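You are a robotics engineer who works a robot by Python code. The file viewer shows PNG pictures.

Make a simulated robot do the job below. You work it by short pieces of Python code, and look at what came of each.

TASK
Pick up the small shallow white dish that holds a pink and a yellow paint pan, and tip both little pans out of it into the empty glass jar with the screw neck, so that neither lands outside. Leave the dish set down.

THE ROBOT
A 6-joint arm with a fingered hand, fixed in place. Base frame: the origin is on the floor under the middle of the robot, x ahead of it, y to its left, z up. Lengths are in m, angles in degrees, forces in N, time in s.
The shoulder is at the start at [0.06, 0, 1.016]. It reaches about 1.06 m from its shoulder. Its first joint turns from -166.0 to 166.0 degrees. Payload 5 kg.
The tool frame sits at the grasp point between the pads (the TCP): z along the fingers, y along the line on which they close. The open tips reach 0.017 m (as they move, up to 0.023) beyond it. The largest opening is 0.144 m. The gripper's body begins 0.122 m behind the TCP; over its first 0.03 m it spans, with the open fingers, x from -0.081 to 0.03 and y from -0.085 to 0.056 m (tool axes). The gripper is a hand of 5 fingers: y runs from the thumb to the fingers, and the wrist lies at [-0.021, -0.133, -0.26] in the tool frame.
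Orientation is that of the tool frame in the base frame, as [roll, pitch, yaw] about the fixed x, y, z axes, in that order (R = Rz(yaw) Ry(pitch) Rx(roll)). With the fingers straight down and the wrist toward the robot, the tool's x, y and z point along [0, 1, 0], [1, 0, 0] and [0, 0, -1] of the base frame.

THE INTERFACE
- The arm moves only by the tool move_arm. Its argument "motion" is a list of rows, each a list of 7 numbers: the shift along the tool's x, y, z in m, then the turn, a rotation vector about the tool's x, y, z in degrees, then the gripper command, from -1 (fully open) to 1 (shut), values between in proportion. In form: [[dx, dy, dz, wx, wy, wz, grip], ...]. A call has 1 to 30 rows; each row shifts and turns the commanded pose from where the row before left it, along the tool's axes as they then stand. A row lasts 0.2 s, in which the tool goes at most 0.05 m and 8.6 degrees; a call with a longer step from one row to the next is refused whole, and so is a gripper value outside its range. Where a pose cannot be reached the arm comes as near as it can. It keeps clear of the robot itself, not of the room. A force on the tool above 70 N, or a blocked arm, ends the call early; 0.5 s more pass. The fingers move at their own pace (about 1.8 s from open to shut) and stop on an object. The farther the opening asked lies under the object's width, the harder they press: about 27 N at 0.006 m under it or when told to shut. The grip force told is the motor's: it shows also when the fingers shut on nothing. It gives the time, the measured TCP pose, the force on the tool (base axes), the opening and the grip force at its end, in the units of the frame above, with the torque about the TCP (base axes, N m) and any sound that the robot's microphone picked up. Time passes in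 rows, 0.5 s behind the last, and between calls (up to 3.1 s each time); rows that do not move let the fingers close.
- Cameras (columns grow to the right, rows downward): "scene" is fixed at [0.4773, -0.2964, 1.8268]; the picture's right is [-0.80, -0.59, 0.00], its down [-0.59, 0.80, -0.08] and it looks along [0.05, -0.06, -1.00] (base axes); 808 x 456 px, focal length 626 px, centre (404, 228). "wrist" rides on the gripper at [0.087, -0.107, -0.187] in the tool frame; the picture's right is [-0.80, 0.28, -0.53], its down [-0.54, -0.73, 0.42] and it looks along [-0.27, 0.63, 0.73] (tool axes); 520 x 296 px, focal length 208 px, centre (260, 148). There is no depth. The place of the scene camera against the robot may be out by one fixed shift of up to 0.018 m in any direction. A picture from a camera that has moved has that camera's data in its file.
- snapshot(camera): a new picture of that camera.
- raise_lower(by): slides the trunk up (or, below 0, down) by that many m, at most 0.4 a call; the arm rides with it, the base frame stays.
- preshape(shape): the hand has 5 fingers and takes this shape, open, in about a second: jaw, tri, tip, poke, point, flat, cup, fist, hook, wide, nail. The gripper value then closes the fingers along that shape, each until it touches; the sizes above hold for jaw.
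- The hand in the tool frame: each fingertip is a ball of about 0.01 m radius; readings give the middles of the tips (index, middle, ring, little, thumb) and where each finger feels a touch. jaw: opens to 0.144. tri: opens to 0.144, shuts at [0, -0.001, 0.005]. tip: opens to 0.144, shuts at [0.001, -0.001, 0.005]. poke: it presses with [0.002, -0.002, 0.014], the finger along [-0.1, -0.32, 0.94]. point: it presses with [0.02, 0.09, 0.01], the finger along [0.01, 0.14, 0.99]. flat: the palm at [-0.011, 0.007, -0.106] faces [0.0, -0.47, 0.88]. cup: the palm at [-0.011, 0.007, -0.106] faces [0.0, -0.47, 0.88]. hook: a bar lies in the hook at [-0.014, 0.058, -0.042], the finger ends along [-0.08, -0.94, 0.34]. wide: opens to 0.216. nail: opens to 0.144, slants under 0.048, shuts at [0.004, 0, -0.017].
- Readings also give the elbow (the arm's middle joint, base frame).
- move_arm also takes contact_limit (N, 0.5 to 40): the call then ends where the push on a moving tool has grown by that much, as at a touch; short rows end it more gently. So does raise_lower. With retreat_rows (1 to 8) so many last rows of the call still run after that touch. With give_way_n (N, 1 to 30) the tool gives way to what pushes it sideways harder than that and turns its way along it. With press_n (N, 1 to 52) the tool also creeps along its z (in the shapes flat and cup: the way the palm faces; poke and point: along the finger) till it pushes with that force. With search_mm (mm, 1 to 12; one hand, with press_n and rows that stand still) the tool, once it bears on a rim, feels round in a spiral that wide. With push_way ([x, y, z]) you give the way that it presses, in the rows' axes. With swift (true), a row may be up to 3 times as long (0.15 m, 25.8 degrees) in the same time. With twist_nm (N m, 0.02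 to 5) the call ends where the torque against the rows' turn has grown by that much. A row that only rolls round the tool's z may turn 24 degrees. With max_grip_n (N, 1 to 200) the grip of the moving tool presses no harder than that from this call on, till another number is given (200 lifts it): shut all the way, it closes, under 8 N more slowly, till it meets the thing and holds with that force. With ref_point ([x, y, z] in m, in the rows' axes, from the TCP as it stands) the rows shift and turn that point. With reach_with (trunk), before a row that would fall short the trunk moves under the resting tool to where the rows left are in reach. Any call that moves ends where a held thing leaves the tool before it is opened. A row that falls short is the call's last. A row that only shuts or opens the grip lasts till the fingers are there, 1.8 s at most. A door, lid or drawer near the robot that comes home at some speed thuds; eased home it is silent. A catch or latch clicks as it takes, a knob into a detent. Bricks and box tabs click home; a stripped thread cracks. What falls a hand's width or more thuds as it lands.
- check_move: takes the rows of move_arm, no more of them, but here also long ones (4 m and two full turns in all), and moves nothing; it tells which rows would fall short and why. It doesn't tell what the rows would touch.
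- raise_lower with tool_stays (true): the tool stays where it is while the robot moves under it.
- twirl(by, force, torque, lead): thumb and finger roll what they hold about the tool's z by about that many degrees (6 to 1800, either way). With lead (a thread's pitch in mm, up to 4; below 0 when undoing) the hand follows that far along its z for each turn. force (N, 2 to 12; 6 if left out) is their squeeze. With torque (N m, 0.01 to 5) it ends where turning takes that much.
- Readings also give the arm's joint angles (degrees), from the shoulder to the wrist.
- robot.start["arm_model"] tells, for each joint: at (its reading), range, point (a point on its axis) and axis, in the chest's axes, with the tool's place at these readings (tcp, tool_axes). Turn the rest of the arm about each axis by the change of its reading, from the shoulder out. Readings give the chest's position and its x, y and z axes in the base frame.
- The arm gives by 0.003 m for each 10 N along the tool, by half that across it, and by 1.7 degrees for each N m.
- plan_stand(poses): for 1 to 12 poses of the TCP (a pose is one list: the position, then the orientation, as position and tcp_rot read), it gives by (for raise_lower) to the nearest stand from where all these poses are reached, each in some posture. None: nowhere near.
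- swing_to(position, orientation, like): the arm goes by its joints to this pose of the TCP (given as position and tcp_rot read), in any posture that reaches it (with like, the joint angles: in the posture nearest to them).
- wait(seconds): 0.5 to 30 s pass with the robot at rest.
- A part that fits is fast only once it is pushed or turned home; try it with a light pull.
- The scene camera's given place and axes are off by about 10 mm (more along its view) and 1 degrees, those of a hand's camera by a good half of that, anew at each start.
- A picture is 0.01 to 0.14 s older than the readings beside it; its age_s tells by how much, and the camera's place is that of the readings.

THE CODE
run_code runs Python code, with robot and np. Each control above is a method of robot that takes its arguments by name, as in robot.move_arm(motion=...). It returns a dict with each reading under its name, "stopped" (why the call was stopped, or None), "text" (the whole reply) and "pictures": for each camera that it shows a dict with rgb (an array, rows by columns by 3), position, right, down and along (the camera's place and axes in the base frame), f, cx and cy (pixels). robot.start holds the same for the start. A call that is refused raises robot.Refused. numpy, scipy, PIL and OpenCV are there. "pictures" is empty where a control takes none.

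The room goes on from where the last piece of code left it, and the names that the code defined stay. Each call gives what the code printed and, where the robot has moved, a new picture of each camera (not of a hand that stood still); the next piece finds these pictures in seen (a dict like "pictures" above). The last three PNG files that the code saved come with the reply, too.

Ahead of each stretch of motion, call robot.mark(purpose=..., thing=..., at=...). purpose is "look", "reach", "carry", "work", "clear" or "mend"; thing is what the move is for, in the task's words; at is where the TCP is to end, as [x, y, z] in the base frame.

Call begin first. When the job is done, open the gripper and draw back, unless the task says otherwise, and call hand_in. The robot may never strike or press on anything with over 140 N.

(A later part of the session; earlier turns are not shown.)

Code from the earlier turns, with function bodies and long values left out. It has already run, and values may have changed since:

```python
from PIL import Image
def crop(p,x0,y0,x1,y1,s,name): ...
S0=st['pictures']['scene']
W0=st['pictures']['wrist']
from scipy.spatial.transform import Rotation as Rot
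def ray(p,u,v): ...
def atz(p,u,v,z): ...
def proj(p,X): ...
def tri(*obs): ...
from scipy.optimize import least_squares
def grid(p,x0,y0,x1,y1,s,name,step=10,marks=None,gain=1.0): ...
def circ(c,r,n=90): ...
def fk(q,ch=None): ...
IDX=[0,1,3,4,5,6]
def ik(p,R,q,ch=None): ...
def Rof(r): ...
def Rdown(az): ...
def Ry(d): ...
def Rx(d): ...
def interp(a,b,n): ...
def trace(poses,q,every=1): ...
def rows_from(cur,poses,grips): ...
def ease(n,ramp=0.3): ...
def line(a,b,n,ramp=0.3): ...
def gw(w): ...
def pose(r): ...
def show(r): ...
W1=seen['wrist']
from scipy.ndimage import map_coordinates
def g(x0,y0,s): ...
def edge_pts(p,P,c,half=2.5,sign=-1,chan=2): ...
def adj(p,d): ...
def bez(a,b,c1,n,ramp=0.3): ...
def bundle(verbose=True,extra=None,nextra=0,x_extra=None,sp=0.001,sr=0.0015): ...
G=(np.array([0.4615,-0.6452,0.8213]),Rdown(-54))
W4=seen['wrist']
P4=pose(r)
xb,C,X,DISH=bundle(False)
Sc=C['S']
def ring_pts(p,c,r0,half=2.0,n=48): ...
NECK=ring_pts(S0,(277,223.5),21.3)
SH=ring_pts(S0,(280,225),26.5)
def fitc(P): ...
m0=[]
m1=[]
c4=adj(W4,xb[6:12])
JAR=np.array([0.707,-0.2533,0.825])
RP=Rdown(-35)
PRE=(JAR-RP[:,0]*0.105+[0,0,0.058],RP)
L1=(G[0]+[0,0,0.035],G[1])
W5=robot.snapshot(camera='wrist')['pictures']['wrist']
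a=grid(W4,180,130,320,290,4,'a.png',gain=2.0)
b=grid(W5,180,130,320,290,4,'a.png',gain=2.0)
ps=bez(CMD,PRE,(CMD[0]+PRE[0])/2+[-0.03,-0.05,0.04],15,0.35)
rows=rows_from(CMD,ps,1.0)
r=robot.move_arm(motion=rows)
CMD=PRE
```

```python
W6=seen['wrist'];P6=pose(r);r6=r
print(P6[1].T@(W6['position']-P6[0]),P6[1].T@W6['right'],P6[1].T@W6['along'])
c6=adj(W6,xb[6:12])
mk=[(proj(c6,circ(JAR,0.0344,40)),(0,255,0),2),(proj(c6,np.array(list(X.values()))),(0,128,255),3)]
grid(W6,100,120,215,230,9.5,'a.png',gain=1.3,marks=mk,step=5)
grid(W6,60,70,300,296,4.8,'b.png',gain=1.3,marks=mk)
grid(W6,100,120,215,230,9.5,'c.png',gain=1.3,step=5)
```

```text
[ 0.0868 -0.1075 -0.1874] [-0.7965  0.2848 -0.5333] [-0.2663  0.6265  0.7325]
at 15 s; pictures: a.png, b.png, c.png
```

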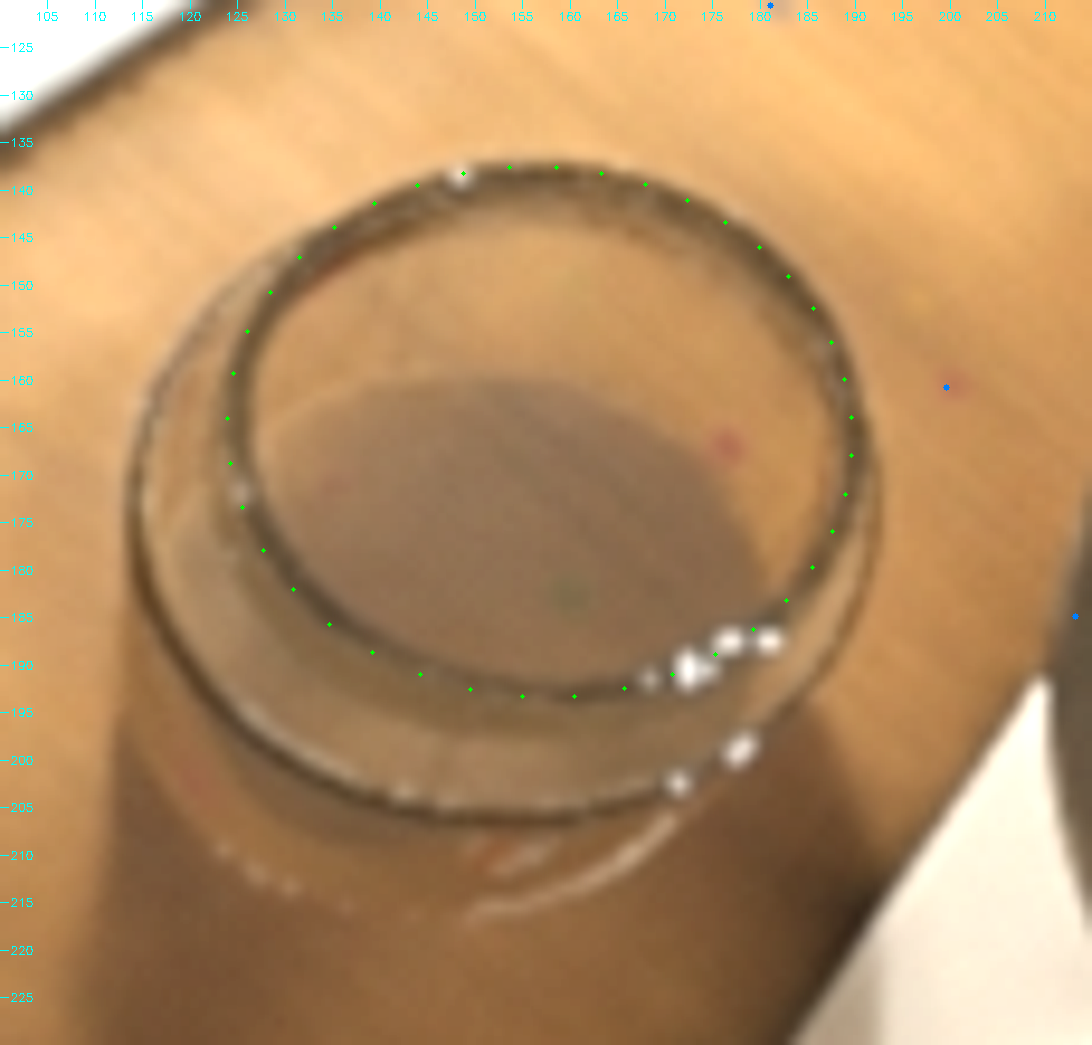

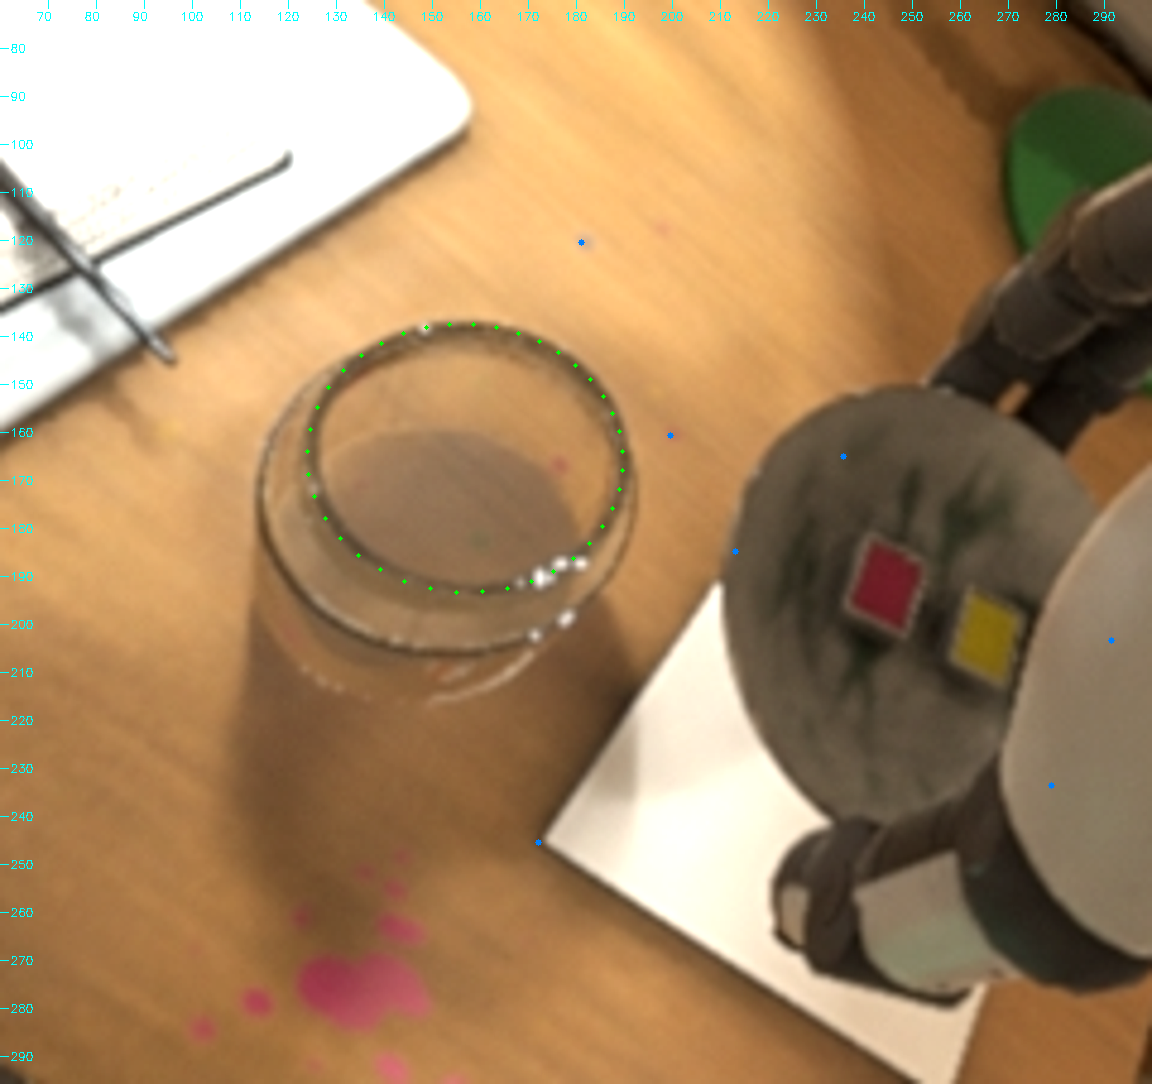

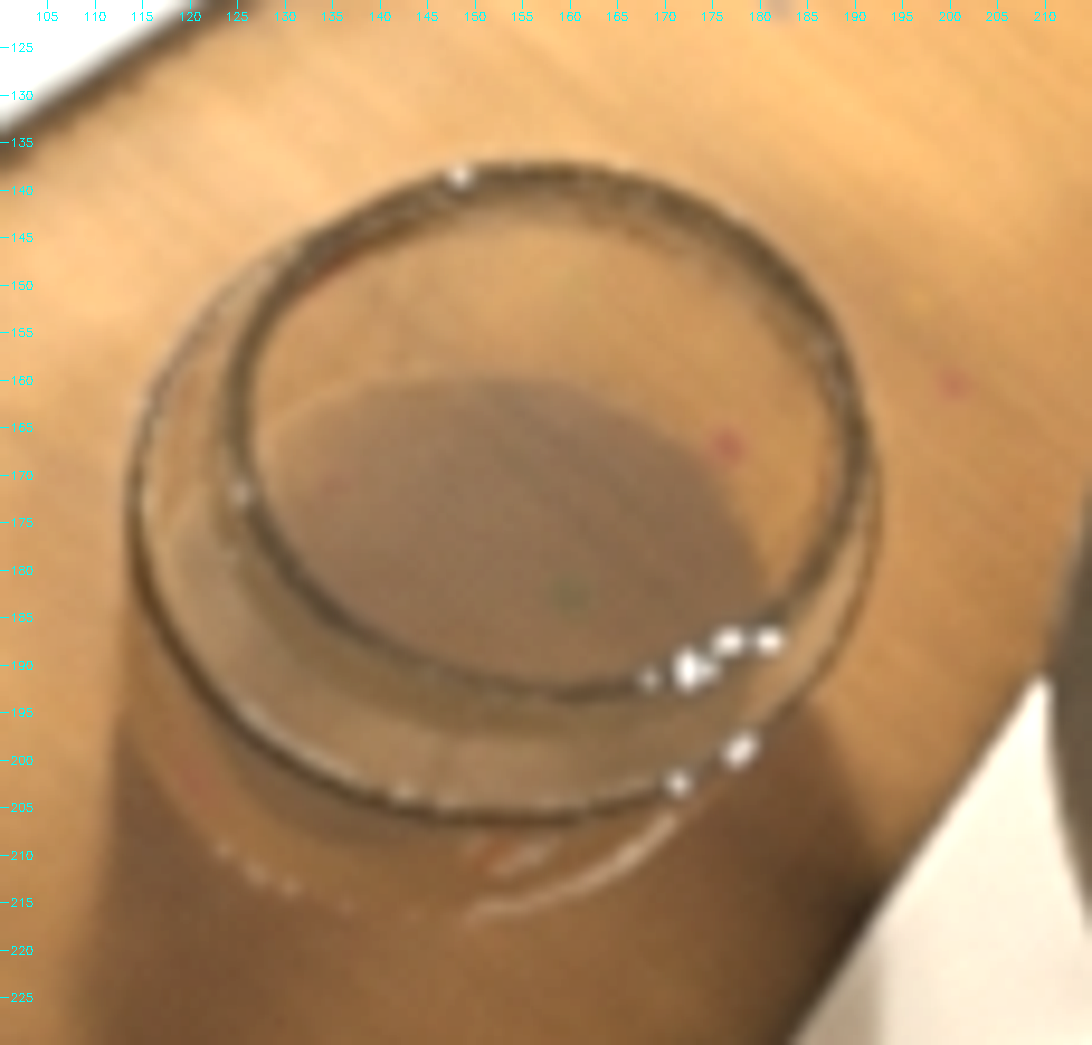

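```python
from scipy.interpolate import PchipInterpolator as PC
JAR=np.array([0.7075,-0.2535,0.825])
print('book',tri((Sc,211.5,199.5),(c6,119.5,101.5)),'brush end',tri((Sc,238.5,239.5),(c6,96,145)))
LIP=np.array([0.0546,-0.0005,0.001])
prof=[(0.0,0.0235),(0.015,0.0235)]+[(0.030+0.025*np.sin(t),0.004+0.0195*np.cos(t)) for t in np.linspace(0,np.pi/2,10)]+[(0.055,0.0)]
dishpts=np.vstack([circ([0,-0.0005,d],rr,72) for rr,d in prof])
jarpts=np.vstack([circ(JAR,rr,120) for rr in (0.032,0.034,0.036)]+[circ(JAR-[0,0,0.018],0.043,120)])
from scipy.spatial import cKDTree
T=cKDTree(jarpts)
ex=RP[:,0]
lip0=PRE[0]+RP@LIP; d0=(lip0-JAR)@ex; h0=(lip0-JAR)[2]; l0=(lip0-JAR)@RP[:,1]; print(d0,h0,l0)
fd=PC([0,8,18,30,60,100],[d0,-0.030,-0.016,-0.011,-0.010,-0.007]); fh=PC([0,8,18,30,45,60,75,100],[h0,0.042,0.030,0.021,0.013,0.008,0.005,0.005]); fl=PC([0,20,100],[l0,0,0])
def pourpose(t):
    R=RP@Ry(-t); lip=JAR+ex*fd(t)+RP[:,1]*fl(t)+[0,0,fh(t)]; return (lip-R@LIP,R)
q=np.array(r['joint angles'])
for t in range(0,101,10):
    p,R=pourpose(t); q,e=ik(p,R,q); Pj=fk(q)[2]
    print(t,p,'gap %.4f'%T.query(p+dishpts@R.T)[0].min(),'cam',(p+R@[0.087,-0.107,-0.187]).round(3),'wrist',Pj[5].round(2),np.round(q[IDX]),round(e,1))
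print(robot.check_move(motion=rows_from(CMD,[pourpose(t) for t in np.linspace(3,90,30)],1.0))['text'])
```

```text
book (array([ 0.8404, -0.2136,  0.7499]), [array([-0.3,  0.2]), array([0.5, 0.2])]) brush end (array([ 0.7549, -0.1904,  0.7695]), [array([ 0.1, -0.1]), array([-0.2, -0. ])])
-0.050522957809317724 0.05700000000000005 -0.0010242913094146728
0 [ 0.6468 -0.3393  0.883 ] gap 0.0454 cam [ 0.609 -0.207  1.07 ] wrist [ 0.53 -0.28  1.14] [ 31.  23.  99. -13.  25.   3.] 0.0
10 [ 0.6617 -0.3191  0.8746] gap 0.0224 cam [ 0.642 -0.161  1.044] wrist [ 0.57 -0.22  1.13] [ 24.  25.  97. -43.  31.  27.] 0.0
20 [ 0.6702 -0.3076  0.8728] gap 0.0137 cam [ 0.666 -0.127  1.019] wrist [ 0.6  -0.17  1.12] [ 18.  28.  95. -60.  41.  36.] 0.0
30 [ 0.6748 -0.3011  0.8742] gap 0.0099 cam [ 0.684 -0.101  0.993] wrist [ 0.63 -0.13  1.11] [ 13.  31.  91. -72.  51.  37.] 0.0
40 [ 0.6782 -0.2961  0.8762] gap 0.0077 cam [ 0.698 -0.082  0.963] wrist [ 0.66 -0.1   1.09] [  9.  36.  88. -82.  62.  35.] 0.0
50 [ 0.6823 -0.2903  0.8785] gap 0.0066 cam [ 0.709 -0.066  0.932] wrist [ 0.68 -0.06  1.06] [  6.  41.  83. -90.  73.  31.] 0.0
60 [ 0.687  -0.2836  0.8808] gap 0.0068 cam [ 0.717 -0.054  0.899] wrist [ 0.7  -0.03  1.03] [  3.  46.  79. -99.  83.  26.] 0.0
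70 [ 0.6923 -0.2761  0.8821] gap 0.0073 cam [ 0.723 -0.046  0.864] wrist [ 0.72 -0.01  0.99] [   0.   52.   74. -107.   92.   19.] 0.0
80 [ 0.698  -0.2679  0.8839] gap 0.0094 cam [ 0.725 -0.043  0.831] wrist [0.73 0.02 0.95] [  -1.   59.   69. -116.  102.   11.] 0.0
90 [ 0.7039 -0.2595  0.8846] gap 0.0112 cam [ 0.724 -0.045  0.798] wrist [0.74 0.03 0.91] [  -3.   65.   63. -125.  110.    3.] 0.0
100 [ 0.7099 -0.2509  0.8836] gap 0.0124 cam [ 0.719 -0.051  0.765] wrist [0.75 0.04 0.86] [  -3.   72.   58. -135.  118.   -7.] 0.0
every row is in reach
fingertips at the last pose, as now bent (base frame): [[0.749, -0.296, 0.873], [0.75, -0.296, 0.897], [0.752, -0.178, 0.92], [0.755, -0.17, 0.938], [0.651, -0.225, 0.885]]
at 15 s; pictures: scene, wrist
```

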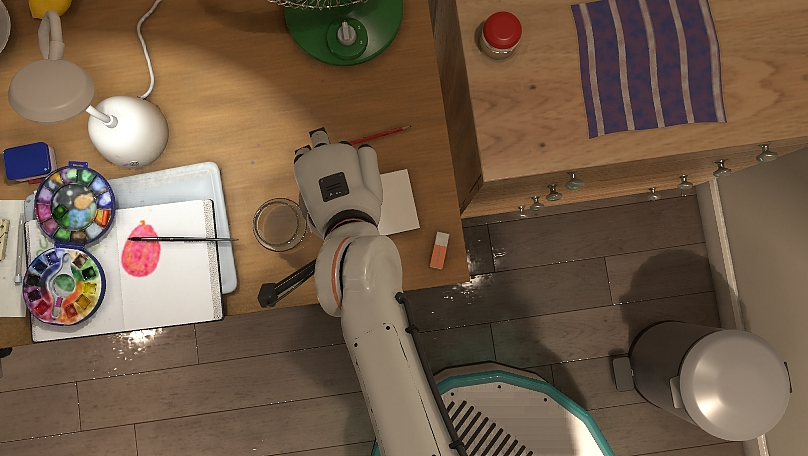

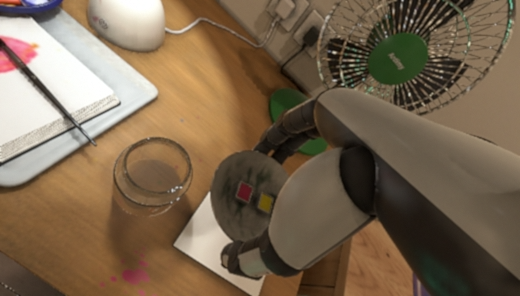

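```python
robot.mark(purpose='work',thing='tip the pink and yellow paint pans from the dish into the glass jar',at=[float(v) for v in pourpose(75)[0]])
ts=40*ease(14,0.35); ps=[pourpose(t) for t in ts]
rows=rows_from(CMD,ps,1.0); print(np.abs(np.array(rows)).max(0))
r=robot.move_arm(motion=rows); show(r); CMD=ps[-1]; print(CMD[0],Rot.from_matrix(CMD[1]).as_euler('xyz',degrees=True))
def view(name='a.png',box=(130,110,310,280),s=6,gain=1.6):
    W=robot.snapshot(camera='wrist')['pictures']['wrist']; c=adj(W,xb[6:12]); P=pose(r)
    lip=P[0]+P[1]@LIP
    grid(W,*box,s,name,gain=gain,marks=[(proj(c,circ(JAR,0.034,40)),(0,255,0),1),(proj(c,JAR),(0,255,0),3),(proj(c,P[0]+circ([0,-0.0005,0.001],0.0546,40)@P[1].T),(255,0,0),1),(proj(c,lip),(255,0,0),3)])
    print('lip rel jar',RP.T@(lip-JAR)); return W
W7=view()
```

```text
[0.0082 0.0002 0.0023 0.     4.0223 0.     1.    ]
t: 18.4
position: [0.677, -0.2948, 0.8768]
tcp_rot: [-179.6, 40.0, 55.4]
wrist_force: [-0.6, 0.3, -0.9]
wrist_torque: [0.0, -0.04, -0.01]
grip_width: 0.102
finger_force: 9.8
shape: tri
fingertips: [[0.0122, 0.0589, 0.0063], [-0.0117, 0.0601, 0.0047], [-0.0352, -0.0061, -0.0932], [-0.0527, -0.0083, -0.101], [0.0008, -0.0621, 0.005]]
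touch: [[0.0099, 0.0514, 0.0064], [-0.0107, 0.0521, 0.0057], -, -, [-0.0004, -0.0541, 0.0037]]
joint angles: [9.1, 35.1, 0.0, 87.9, -81.4, 62.0, 35.0]
elbow: [0.2938, -0.0372, 1.2855]
joints allow a turn about the tool's z of: [90.0, -100.0]
trunk travel left (down, up): [-0.425, 0.165]
chest position: [0.0015, -0.0006, 1.0155]
chest axes: [[1.0, 0.0, -0.0016], [0.0, 1.0, 0.0001], [0.0016, -0.0001, 1.0]]
[ 0.6782 -0.2961  0.8762] [180.  40.  55.]
lip rel jar [-0.0101 -0.0021 -0.0159]
at 18 s; pictures: scene, wrist, a.png
```

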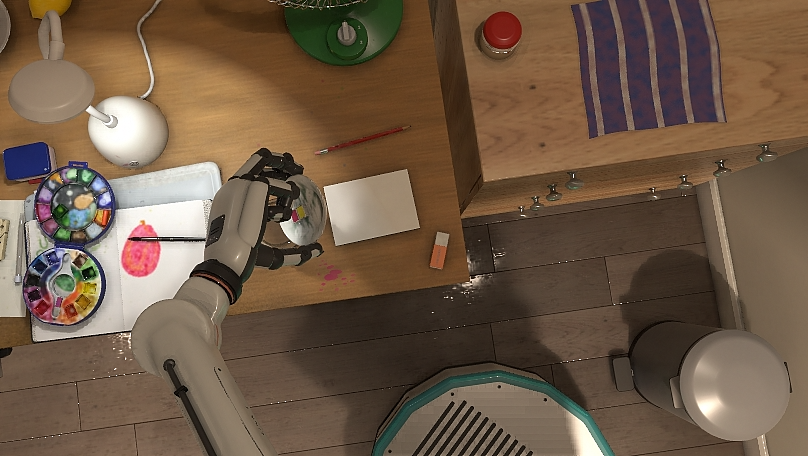

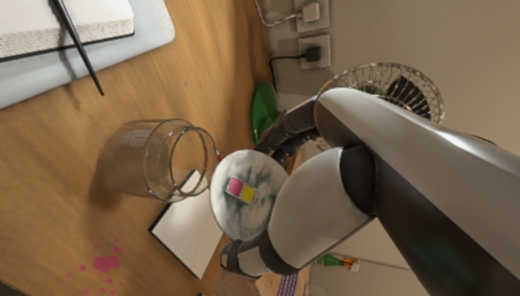

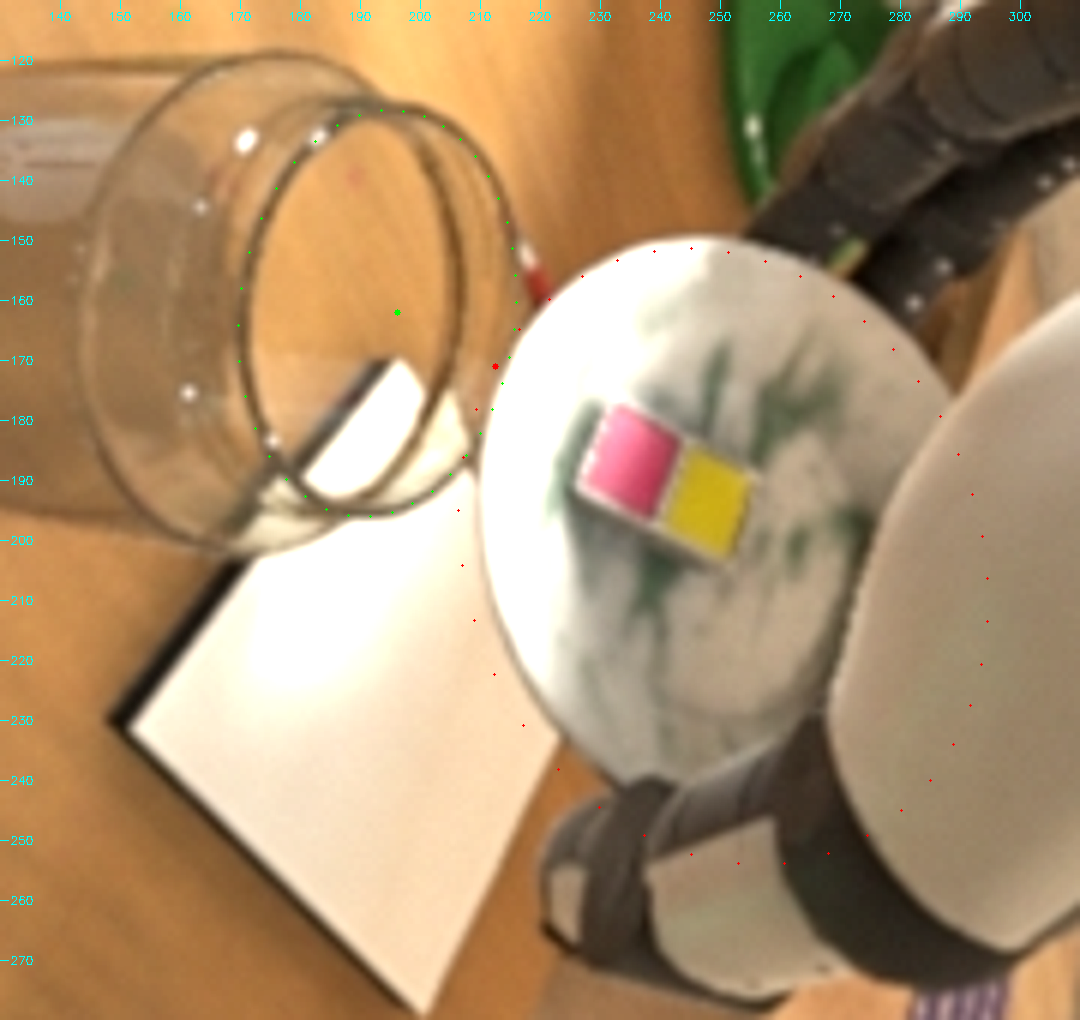

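```python
P7=pose(r); c7=adj(W7,xb[6:12]); print(P7[1].T@(W7['position']-P7[0]))
w7=g(130,110,6)
E=np.array([w7(*k) for k in [(740,237),(700,234),(650,240),(600,262),(560,292),(520,340),(495,390),(481,450),(478,510),(486,580),(507,650),(535,705),(570,750),(600,778),(800,258),(860,290),(920,345),(945,385)]])
for rfix in (0.0546,0.0535):
    def f(x):
        out=[]
        for u,v in E:
            o,d=ray(c7,u,v); o=CMD[1].T@(o-CMD[0]); d=CMD[1].T@d; Q=o+d*(x[2]-o[2])/d[2]; out.append(np.linalg.norm(Q[:2]-x[:2])-rfix)
        return np.array(out)*1000
    s=least_squares(f,[0,0,0.]); lip=CMD[0]+CMD[1]@(s.x+[rfix,0,0]); print(rfix,s.x,np.std(s.fun),'lip rel jar',RP.T@(lip-JAR))
for uv in (w7(628,460),w7(705,505)):
    o,d=ray(c7,*uv); o=CMD[1].T@(o-CMD[0]); d=CMD[1].T@d; print('pan in tool',o+d*(0.006-o[2])/d[2])
S7=seen['scene']
grid(S7,230,140,350,280,8,'a.png',gain=1.5,marks=[(proj(Sc,circ(JAR,0.034,40)),(0,255,0),2),(proj(Sc,CMD[0]+circ([0,-0.0005,0.001],0.0546,40)@CMD[1].T),(255,0,0),2)])
```

```text
[ 0.0872 -0.1057 -0.1883]
0.0546 [-0.0009 -0.0009 -0.0045] 0.2619316825026598 lip rel jar [-0.0077 -0.0004 -0.02  ]
0.0535 [ 0.0008 -0.003  -0.0082] 0.25665467060015223 lip rel jar [-0.0048 -0.0025 -0.0225]
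pan in tool [ 0.0246 -0.0014  0.006 ]
pan in tool [ 0.0077 -0.001   0.006 ]
at 18 s; pictures: a.png
```

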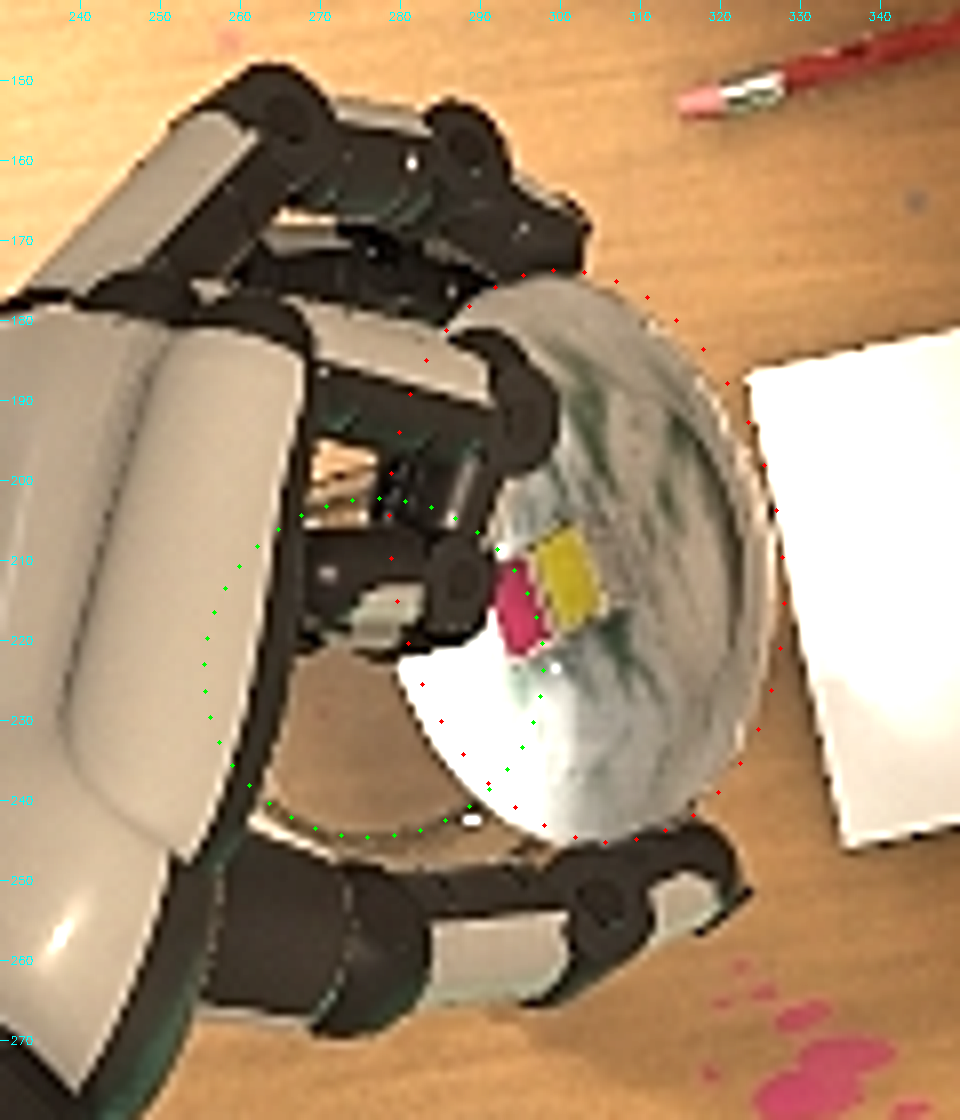

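```python
LIP0=LIP.copy(); LIP=np.array([0.054,-0.0007,-0.003])
def pourpose2(t):
    w=np.clip((t-40)/12,0,1); w=w*w*(3-2*w)
    R=RP@Ry(-t); lip=JAR+ex*(fd(t)-0.001*w)+RP[:,1]*fl(t)+[0,0,fh(t)+0.001*w]; return (lip-R@(LIP0+(LIP-LIP0)*w),R)
dp2=dishpts.copy(); dp2[:,2]=-0.003+dp2[:,2]*26/23.5
print([(t,round(T.query(pourpose2(t)[0]+dp2@pourpose2(t)[1].T)[0].min(),4)) for t in range(40,91,5)])
ts=40+36*ease(16,0.2); ps=[pourpose2(t) for t in ts]
rows=rows_from(CMD,ps,1.0); print(np.abs(np.array(rows)).max(0))
r=robot.move_arm(motion=rows); show(r); CMD=ps[-1]; print(CMD[0],Rot.from_matrix(CMD[1]).as_euler('xyz',degrees=True))
W8=view(box=(90,90,310,280),s=5,gain=1.3)
```

```text
[(40, np.float64(0.0084)), (45, np.float64(0.0066)), (50, np.float64(0.0049)), (55, np.float64(0.0047)), (60, np.float64(0.0048)), (65, np.float64(0.005)), (70, np.float64(0.0055)), (75, np.float64(0.0067)), (80, np.float64(0.0081)), (85, np.float64(0.0094)), (90, np.float64(0.0106))]
[0.0006 0.0001 0.0025 0.     2.6956 0.     1.    ]
t: 22.0
position: [0.6924, -0.2743, 0.8848]
tcp_rot: [-179.5, 75.7, 55.6]
wrist_force: [-0.1, -0.6, -0.7]
wrist_torque: [0.05, 0.01, -0.02]
grip_width: 0.1007
finger_force: 9.4
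shape: tri
fingertips: [[0.0122, 0.0589, 0.0063], [-0.0117, 0.0601, 0.0047], [-0.0352, -0.0061, -0.0932], [-0.0527, -0.0083, -0.101], [-0.0007, -0.0619, 0.004]]
touch: [[0.0101, 0.0515, 0.0056], [-0.0114, 0.0518, 0.0061], -, -, [-0.0014, -0.0539, 0.0046]]
joint angles: [-0.5, 55.0, 0.0, 72.2, -112.0, 97.4, 15.2]
elbow: [0.3733, 0.0026, 1.1872]
joints allow a turn about the tool's z of: [60.0, -80.0]
trunk travel left (down, up): [-0.425, 0.165]
chest position: [0.001, -0.0006, 1.0164]
chest axes: [[1.0, 0.0, -0.0018], [0.0, 1.0, -0.0002], [0.0018, 0.0002, 1.0]]
[ 0.6931 -0.2752  0.8827] [180.  76.  55.]
lip rel jar [-0.0095 -0.0013 -0.0082]
at 22 s; pictures: scene, wrist, a.png
```

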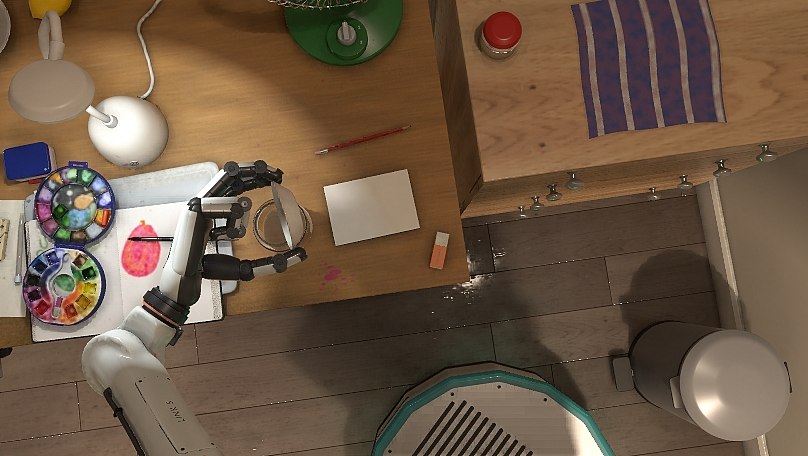

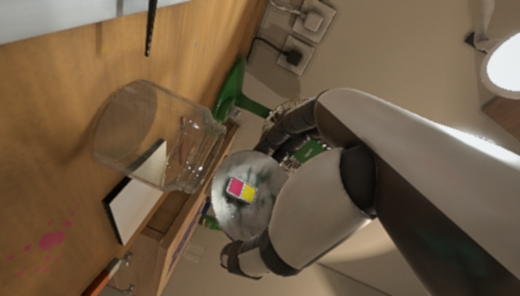

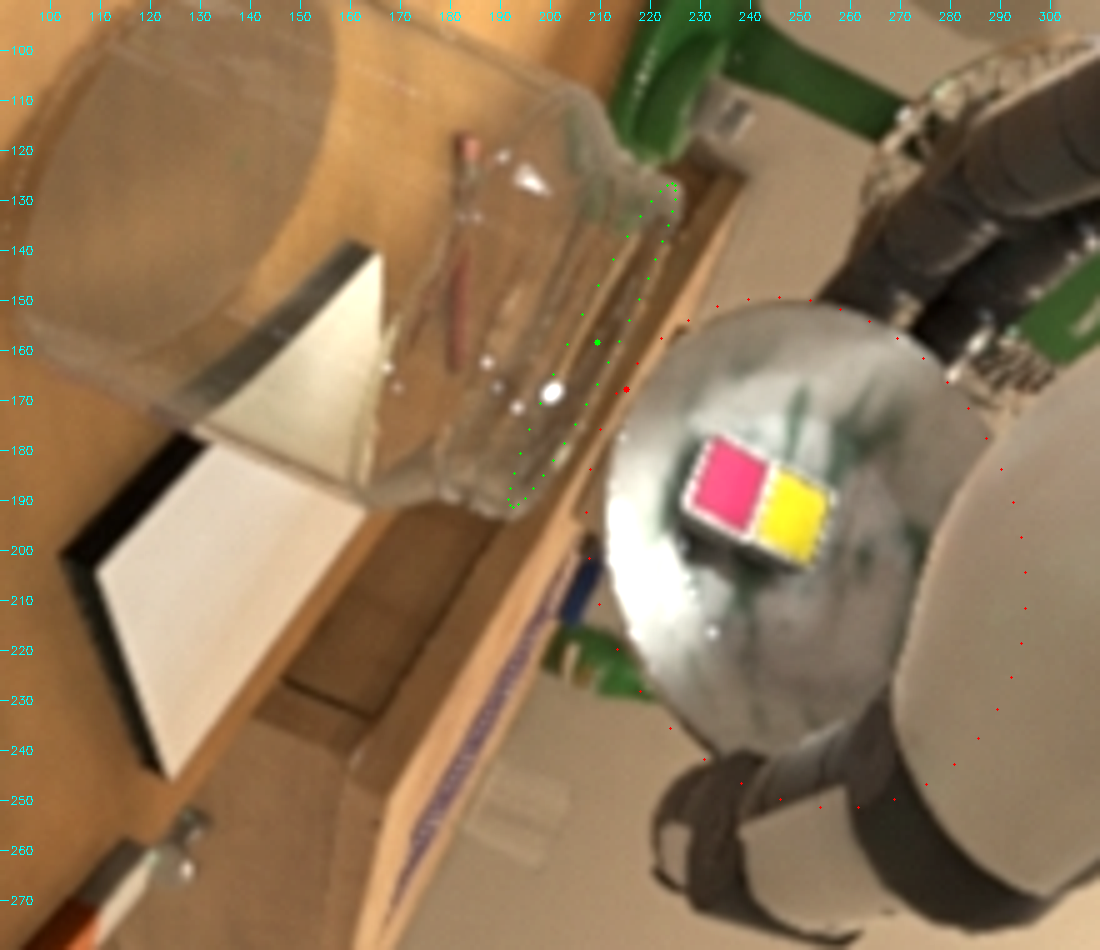

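```python
def pourpose3(t,az):
    R0=Rdown(az); R=R0@Ry(-t); d=np.interp(t,[76,110],[float(fd(76))-0.001,-0.009]); lip=JAR+R0[:,0]*d+[0,0,np.interp(t,[76,90,110],[float(fh(76))+0.001,0.003,0.003])]; return (lip-R@LIP,R)
print(pourpose3(76,-35)[0],CMD[0])
nrm=np.array([0.695,-0.719,0]); corner=X['desk']
print('book front corner',(atz(Sc,223,319,0.75)-corner)@nrm,(atz(Sc,33,342,0.75)-corner)@nrm)
q=np.array(r['joint angles'])
for t,az in ((76,-35),(85,-29),(95,-23),(105,-18),(115,-15)):
    p,R=pourpose3(t,az); q,e=ik(p,R,q); cam=p+R@[0.087,-0.107,-0.187]; Pj=fk(q)[2]
    print(t,az,'gap %.4f'%T.query(p+dp2@R.T)[0].min(),'cam',cam.round(3),'in from edge %.3f'%((cam-corner)@nrm),'wrist',Pj[5].round(2),Pj[6].round(2),np.round(q[IDX]),round(e,1))
s=ease(11,0.25); ps=[pourpose3(76+19*k,-35+12*k) for k in s]
robot.mark(purpose='work',thing='tip the pink and yellow paint pans from the dish into the glass jar',at=[float(v) for v in ps[-1][0]])
rows=rows_from(CMD,ps,1.0); print(np.abs(np.array(rows)).max(0)); ck=robot.check_move(motion=rows)['text']; print(ck)
assert ck.startswith('every row')
r=robot.move_arm(motion=rows,contact_limit=6); show(r); CMD=ps[-1]; print(CMD[0])
W9=view(box=(70,50,310,280),s=4.5,gain=1.3)
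```

```text
[ 0.6931 -0.2752  0.8827] [ 0.6931 -0.2752  0.8827]
book front corner -0.010223324880709395 -0.00905623408512422
76 -35 gap 0.0069 cam [ 0.722 -0.048  0.843] in from edge -0.006 wrist [0.73 0.   0.97] [ 0.73 -0.06  0.95] [  -0.   56.   71. -112.   98.   15.] 0.0
85 -29 gap 0.0076 cam [ 0.7   -0.048  0.812] in from edge -0.021 wrist [0.71 0.02 0.93] [ 0.72 -0.05  0.92] [  -2.   57.   75. -122.   99.   15.] 0.0
95 -23 gap 0.0087 cam [ 0.676 -0.055  0.779] in from edge -0.033 wrist [0.68 0.03 0.88] [ 0.7  -0.04  0.89] [  -3.   59.   79. -133.  103.   14.] 0.0
105 -18 gap 0.0097 cam [ 0.656 -0.068  0.749] in from edge -0.037 wrist [0.66 0.03 0.83] [ 0.68 -0.03  0.85] [  -3.   62.   82. -146.  110.   12.] 0.0
115 -15 gap 0.0095 cam [ 0.642 -0.087  0.72 ] in from edge -0.033 wrist [0.65 0.03 0.79] [ 0.67 -0.03  0.81] [  -3.   67.   82. -159.  119.    6.] 0.0
[0.0004 0.0005 0.0021 1.3725 2.1728 0.2581 1.    ]
every row is in reach
fingertips at the last pose, as now bent (base frame): [[0.756, -0.289, 0.871], [0.758, -0.286, 0.895], [0.736, -0.169, 0.909], [0.738, -0.159, 0.927], [0.646, -0.239, 0.883]]
t: 24.5
position: [0.704, -0.2591, 0.8819]
tcp_rot: [-5.9, 84.8, -118.6]
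wrist_force: [1.1, 0.3, -2.1]
wrist_torque: [0.03, -0.01, 0.0]
grip_width: 0.1006
finger_force: 9.8
shape: tri
fingertips: [[0.0122, 0.0589, 0.0063], [-0.0117, 0.0601, 0.0047], [-0.0352, -0.0061, -0.0932], [-0.0527, -0.0083, -0.101], [-0.0007, -0.0619, 0.004]]
touch: [[0.0099, 0.051, 0.0065], [-0.0117, 0.0519, 0.0066], -, -, [-0.0014, -0.0539, 0.0038]]
joint angles: [-3.1, 58.8, 0.0, 80.0, -133.3, 103.3, 13.9]
elbow: [0.381, 0.0176, 1.1661]
joints allow a turn about the tool's z of: [40.0, -80.0]
trunk travel left (down, up): [-0.425, 0.165]
chest position: [0.001, -0.0005, 1.0164]
chest axes: [[1.0, 0.0, -0.0018], [0.0, 1.0, -0.0003], [0.0018, 0.0003, 1.0]]
heard: thud
[ 0.7051 -0.2609  0.8821]
lip rel jar [-0.0087 -0.0004 -0.0029]
at 25 s; pictures: scene, wrist, a.png
```

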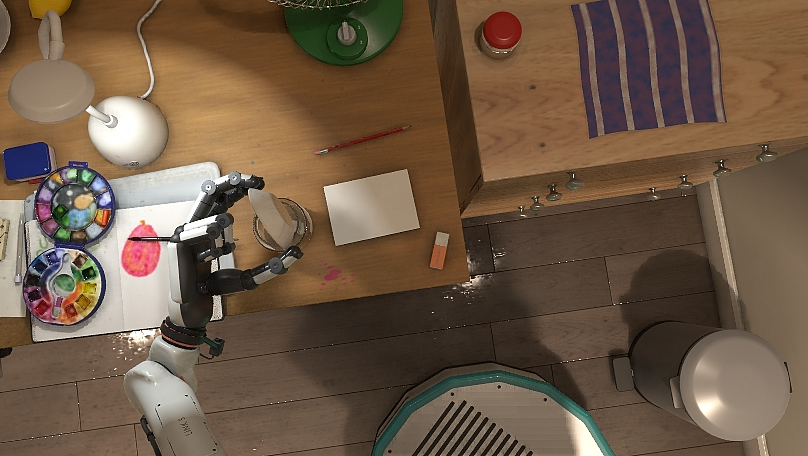

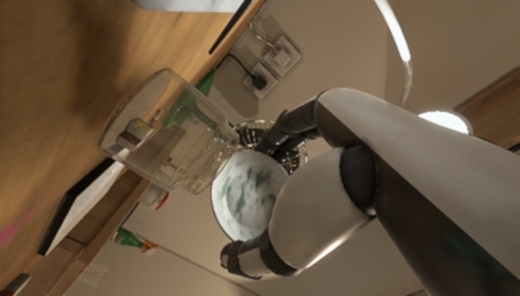

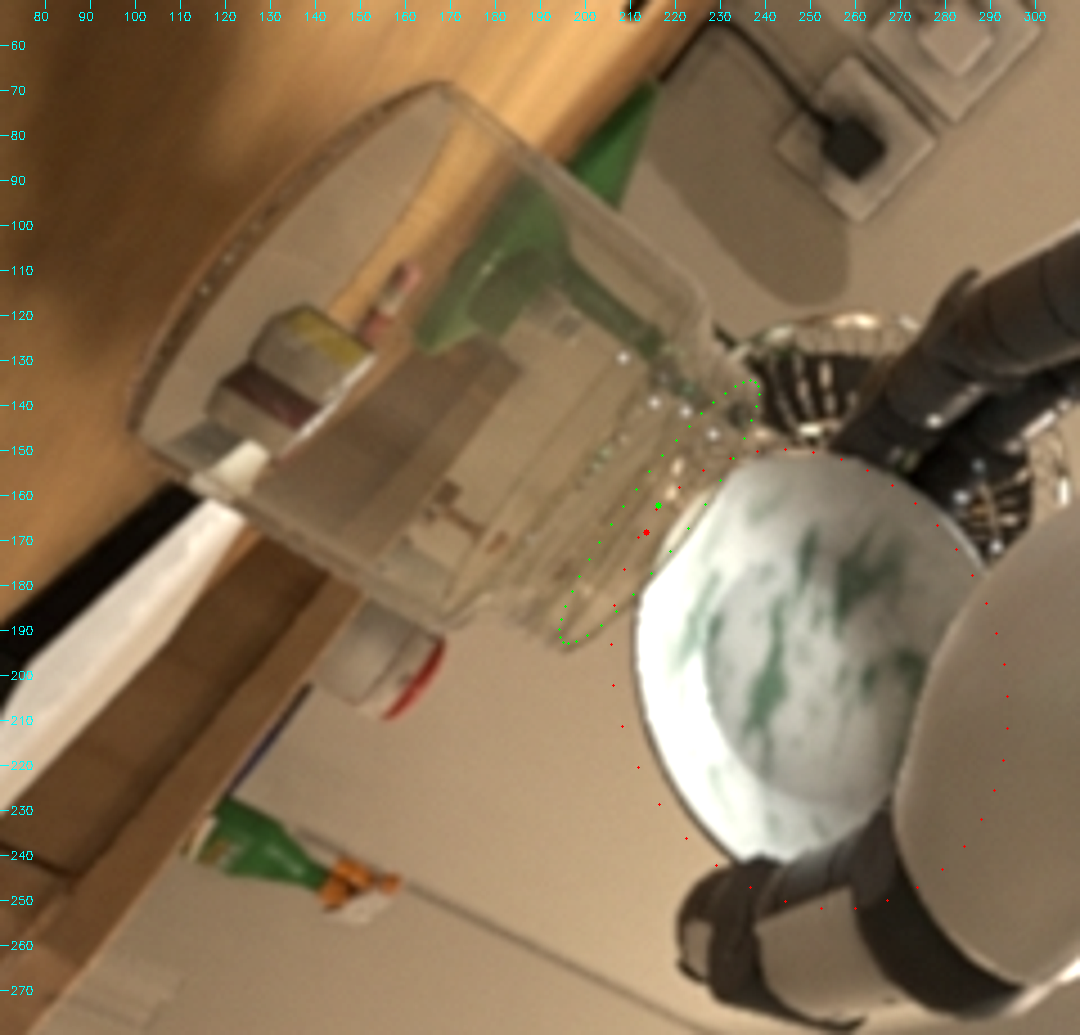

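```python
H=(G[0]+[0,0,0.03],G[1])
n=23; s=ease(n,0.35)
p0=CMD[0]; c1=p0+[-0.02,-0.03,0.06]; c2=H[0]+[0.03,0.05,0.075]
def sm(x): x=np.clip(x,0,1); return x*x*(3-2*x)
sr=np.r_[ease(18,0.3),np.ones(n-18)]
ps=[((1-k)**3*p0+3*k*(1-k)**2*c1+3*k*k*(1-k)*c2+k**3*H[0],Rdown(-23-31*k)@Ry(-95*(1-j))) for k,j in zip(s,sr)]
q=np.array(r['joint angles'])
for i,(p,R) in enumerate(ps):
    q,e=ik(p,R,q); cam=p+R@[0.087,-0.107,-0.187]; D_=p+dp2@R.T
    print(i,p.round(3),'gap %.3f low %.3f'%(T.query(D_)[0].min(),D_[:,2].min()),'cam',cam.round(3),'%.3f'%((cam-corner)@nrm),np.round(q[IDX]))
rows=rows_from(CMD,ps,1.0); print(np.abs(np.array(rows)).max(0)); ck=robot.check_move(motion=rows)['text']; print(ck)
```

```text
0 [ 0.705 -0.261  0.883] gap 0.010 low 0.828 cam [ 0.677 -0.054  0.783] -0.033 [  -3.   59.   80. -133.  103.   15.]
1 [ 0.704 -0.263  0.885] gap 0.011 low 0.830 cam [ 0.679 -0.051  0.792] -0.033 [  -3.   57.   80. -130.  101.   16.]
2 [ 0.702 -0.266  0.889] gap 0.014 low 0.834 cam [ 0.682 -0.049  0.809] -0.033 [  -2.   55.   81. -126.   98.   18.]
3 [ 0.698 -0.272  0.894] gap 0.017 low 0.839 cam [ 0.685 -0.048  0.833] -0.031 [  -1.   52.   82. -121.   93.   20.]
4 [ 0.692 -0.282  0.9  ] gap 0.021 low 0.846 cam [ 0.687 -0.053  0.862] -0.027 [   0.   48.   84. -114.   88.   23.]
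5 [ 0.682 -0.297  0.906] gap 0.028 low 0.853 cam [ 0.685 -0.065  0.893] -0.020 [   3.   43.   86. -108.   82.   26.]
6 [ 0.669 -0.317  0.911] gap 0.039 low 0.860 cam [ 0.679 -0.085  0.924] -0.009 [   6.   39.   88. -102.   76.   28.]
7 [ 0.653 -0.341  0.915] gap 0.058 low 0.866 cam [ 0.669 -0.113  0.953] 0.004 [ 10.  35.  90. -95.  69.  30.]
8 [ 0.636 -0.369  0.918] gap 0.081 low 0.871 cam [ 0.656 -0.146  0.98 ] 0.019 [ 15.  31.  92. -88.  61.  31.]
9 [ 0.617 -0.399  0.919] gap 0.110 low 0.875 cam [ 0.639 -0.184  1.005] 0.034 [ 20.  28.  93. -81.  54.  31.]
10 [ 0.597 -0.43   0.918] gap 0.141 low 0.878 cam [ 0.619 -0.225  1.026] 0.050 [ 26.  26.  94. -71.  46.  29.]
11 [ 0.577 -0.461  0.916] gap 0.173 low 0.879 cam [ 0.597 -0.269  1.045] 0.066 [ 32.  25.  94. -60.  39.  23.]
12 [ 0.557 -0.493  0.912] gap 0.207 low 0.879 cam [ 0.572 -0.314  1.06 ] 0.081 [ 39.  25.  93. -45.  34.  14.]
13 [ 0.538 -0.523  0.907] gap 0.239 low 0.878 cam [ 0.546 -0.358  1.071] 0.095 [ 45.  26.  91. -28.  31.   2.]
14 [ 0.519 -0.552  0.901] gap 0.269 low 0.874 cam [ 0.522 -0.399  1.075] 0.107 [ 50.  28.  89. -13.  30. -11.]
15 [ 0.503 -0.579  0.893] gap 0.297 low 0.868 cam [ 0.501 -0.434  1.075] 0.118 [ 55.  30.  86.  -3.  31. -20.]
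16 [ 0.489 -0.601  0.884] gap 0.321 low 0.860 cam [ 0.486 -0.461  1.07 ] 0.127 [ 57.  33.  84.   2.  31. -24.]
17 [ 0.478 -0.618  0.875] gap 0.339 low 0.852 cam [ 0.477 -0.48   1.062] 0.135 [ 59.  34.  82.   4.  31. -25.]
18 [ 0.471 -0.63   0.867] gap 0.351 low 0.844 cam [ 0.473 -0.492  1.054] 0.140 [ 60.  36.  81.   3.  31. -25.]
19 [ 0.466 -0.638  0.86 ] gap 0.359 low 0.837 cam [ 0.47  -0.5    1.047] 0.144 [ 61.  37.  81.   3.  30. -24.]
20 [ 0.463 -0.642  0.856] gap 0.364 low 0.833 cam [ 0.469 -0.504  1.043] 0.147 [ 61.  37.  80.   3.  30. -23.]
21 [ 0.462 -0.644  0.853] gap 0.366 low 0.830 cam [ 0.469 -0.507  1.04 ] 0.148 [ 61.  38.  80.   2.  29. -22.]
22 [ 0.462 -0.645  0.851] gap 0.367 low 0.828 cam [ 0.469 -0.507  1.038] 0.149 [ 61.  38.  80.   2.  29. -22.]
[0.032  0.007  0.0253 1.6116 7.0231 1.876  1.    ]
every row is in reach
fingertips at the last pose, as now bent (base frame): [[0.506, -0.685, 0.846], [0.488, -0.7, 0.847], [0.43, -0.66, 0.945], [0.415, -0.669, 0.953], [0.425, -0.594, 0.848]]
at 25 s; pictures: scene, wrist
```

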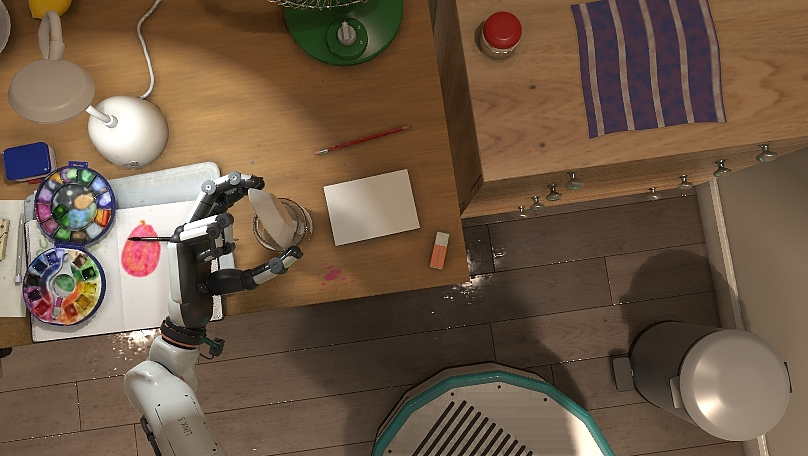

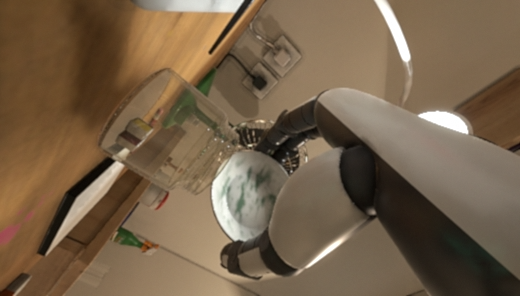

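```python
robot.mark(purpose='carry',thing='empty white dish back to its place on the dresser',at=[float(v) for v in G[0]])
r=robot.move_arm(motion=rows); show(r); CMD=H
W10=robot.snapshot(camera='wrist')['pictures']['wrist']
a=grid(W5,180,130,320,290,4,'a.png',gain=2.0); b=grid(W10,180,130,320,290,4,'a.png',gain=2.0); Image.fromarray(np.hstack([a,b])).save('a.png')
grid(robot.snapshot(camera='scene')['pictures']['scene'],240,185,325,265,10,'b.png',step=5,gain=1.3,marks=[(NECK,(0,255,0),1)])
```

```text
t: 30.2
position: [0.4626, -0.6439, 0.8526]
tcp_rot: [-179.8, -0.1, 36.2]
wrist_force: [0.6, -0.3, -1.5]
wrist_torque: [0.0, 0.05, -0.05]
grip_width: 0.099
finger_force: 9.7
shape: tri
fingertips: [[0.0122, 0.0589, 0.0063], [-0.0127, 0.0592, 0.0062], [-0.0352, -0.0061, -0.0932], [-0.0527, -0.0083, -0.101], [-0.0007, -0.0619, 0.004]]
touch: [[0.0106, 0.0512, 0.0077], [-0.0111, 0.0519, 0.0072], -, -, [-0.0023, -0.0547, 0.0047]]
joint angles: [60.9, 37.6, 0.0, 80.4, 2.5, 29.8, -22.4]
elbow: [0.1809, -0.2143, 1.2693]
joints allow a turn about the tool's z of: [0.0, -70.0]
trunk travel left (down, up): [-0.425, 0.165]
chest position: [0.0015, -0.0024, 1.0156]
chest axes: [[1.0, 0.0, -0.0006], [0.0, 1.0, 0.0014], [0.0006, -0.0014, 1.0]]
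at 30 s; pictures: scene, wrist, a.png, b.png
```

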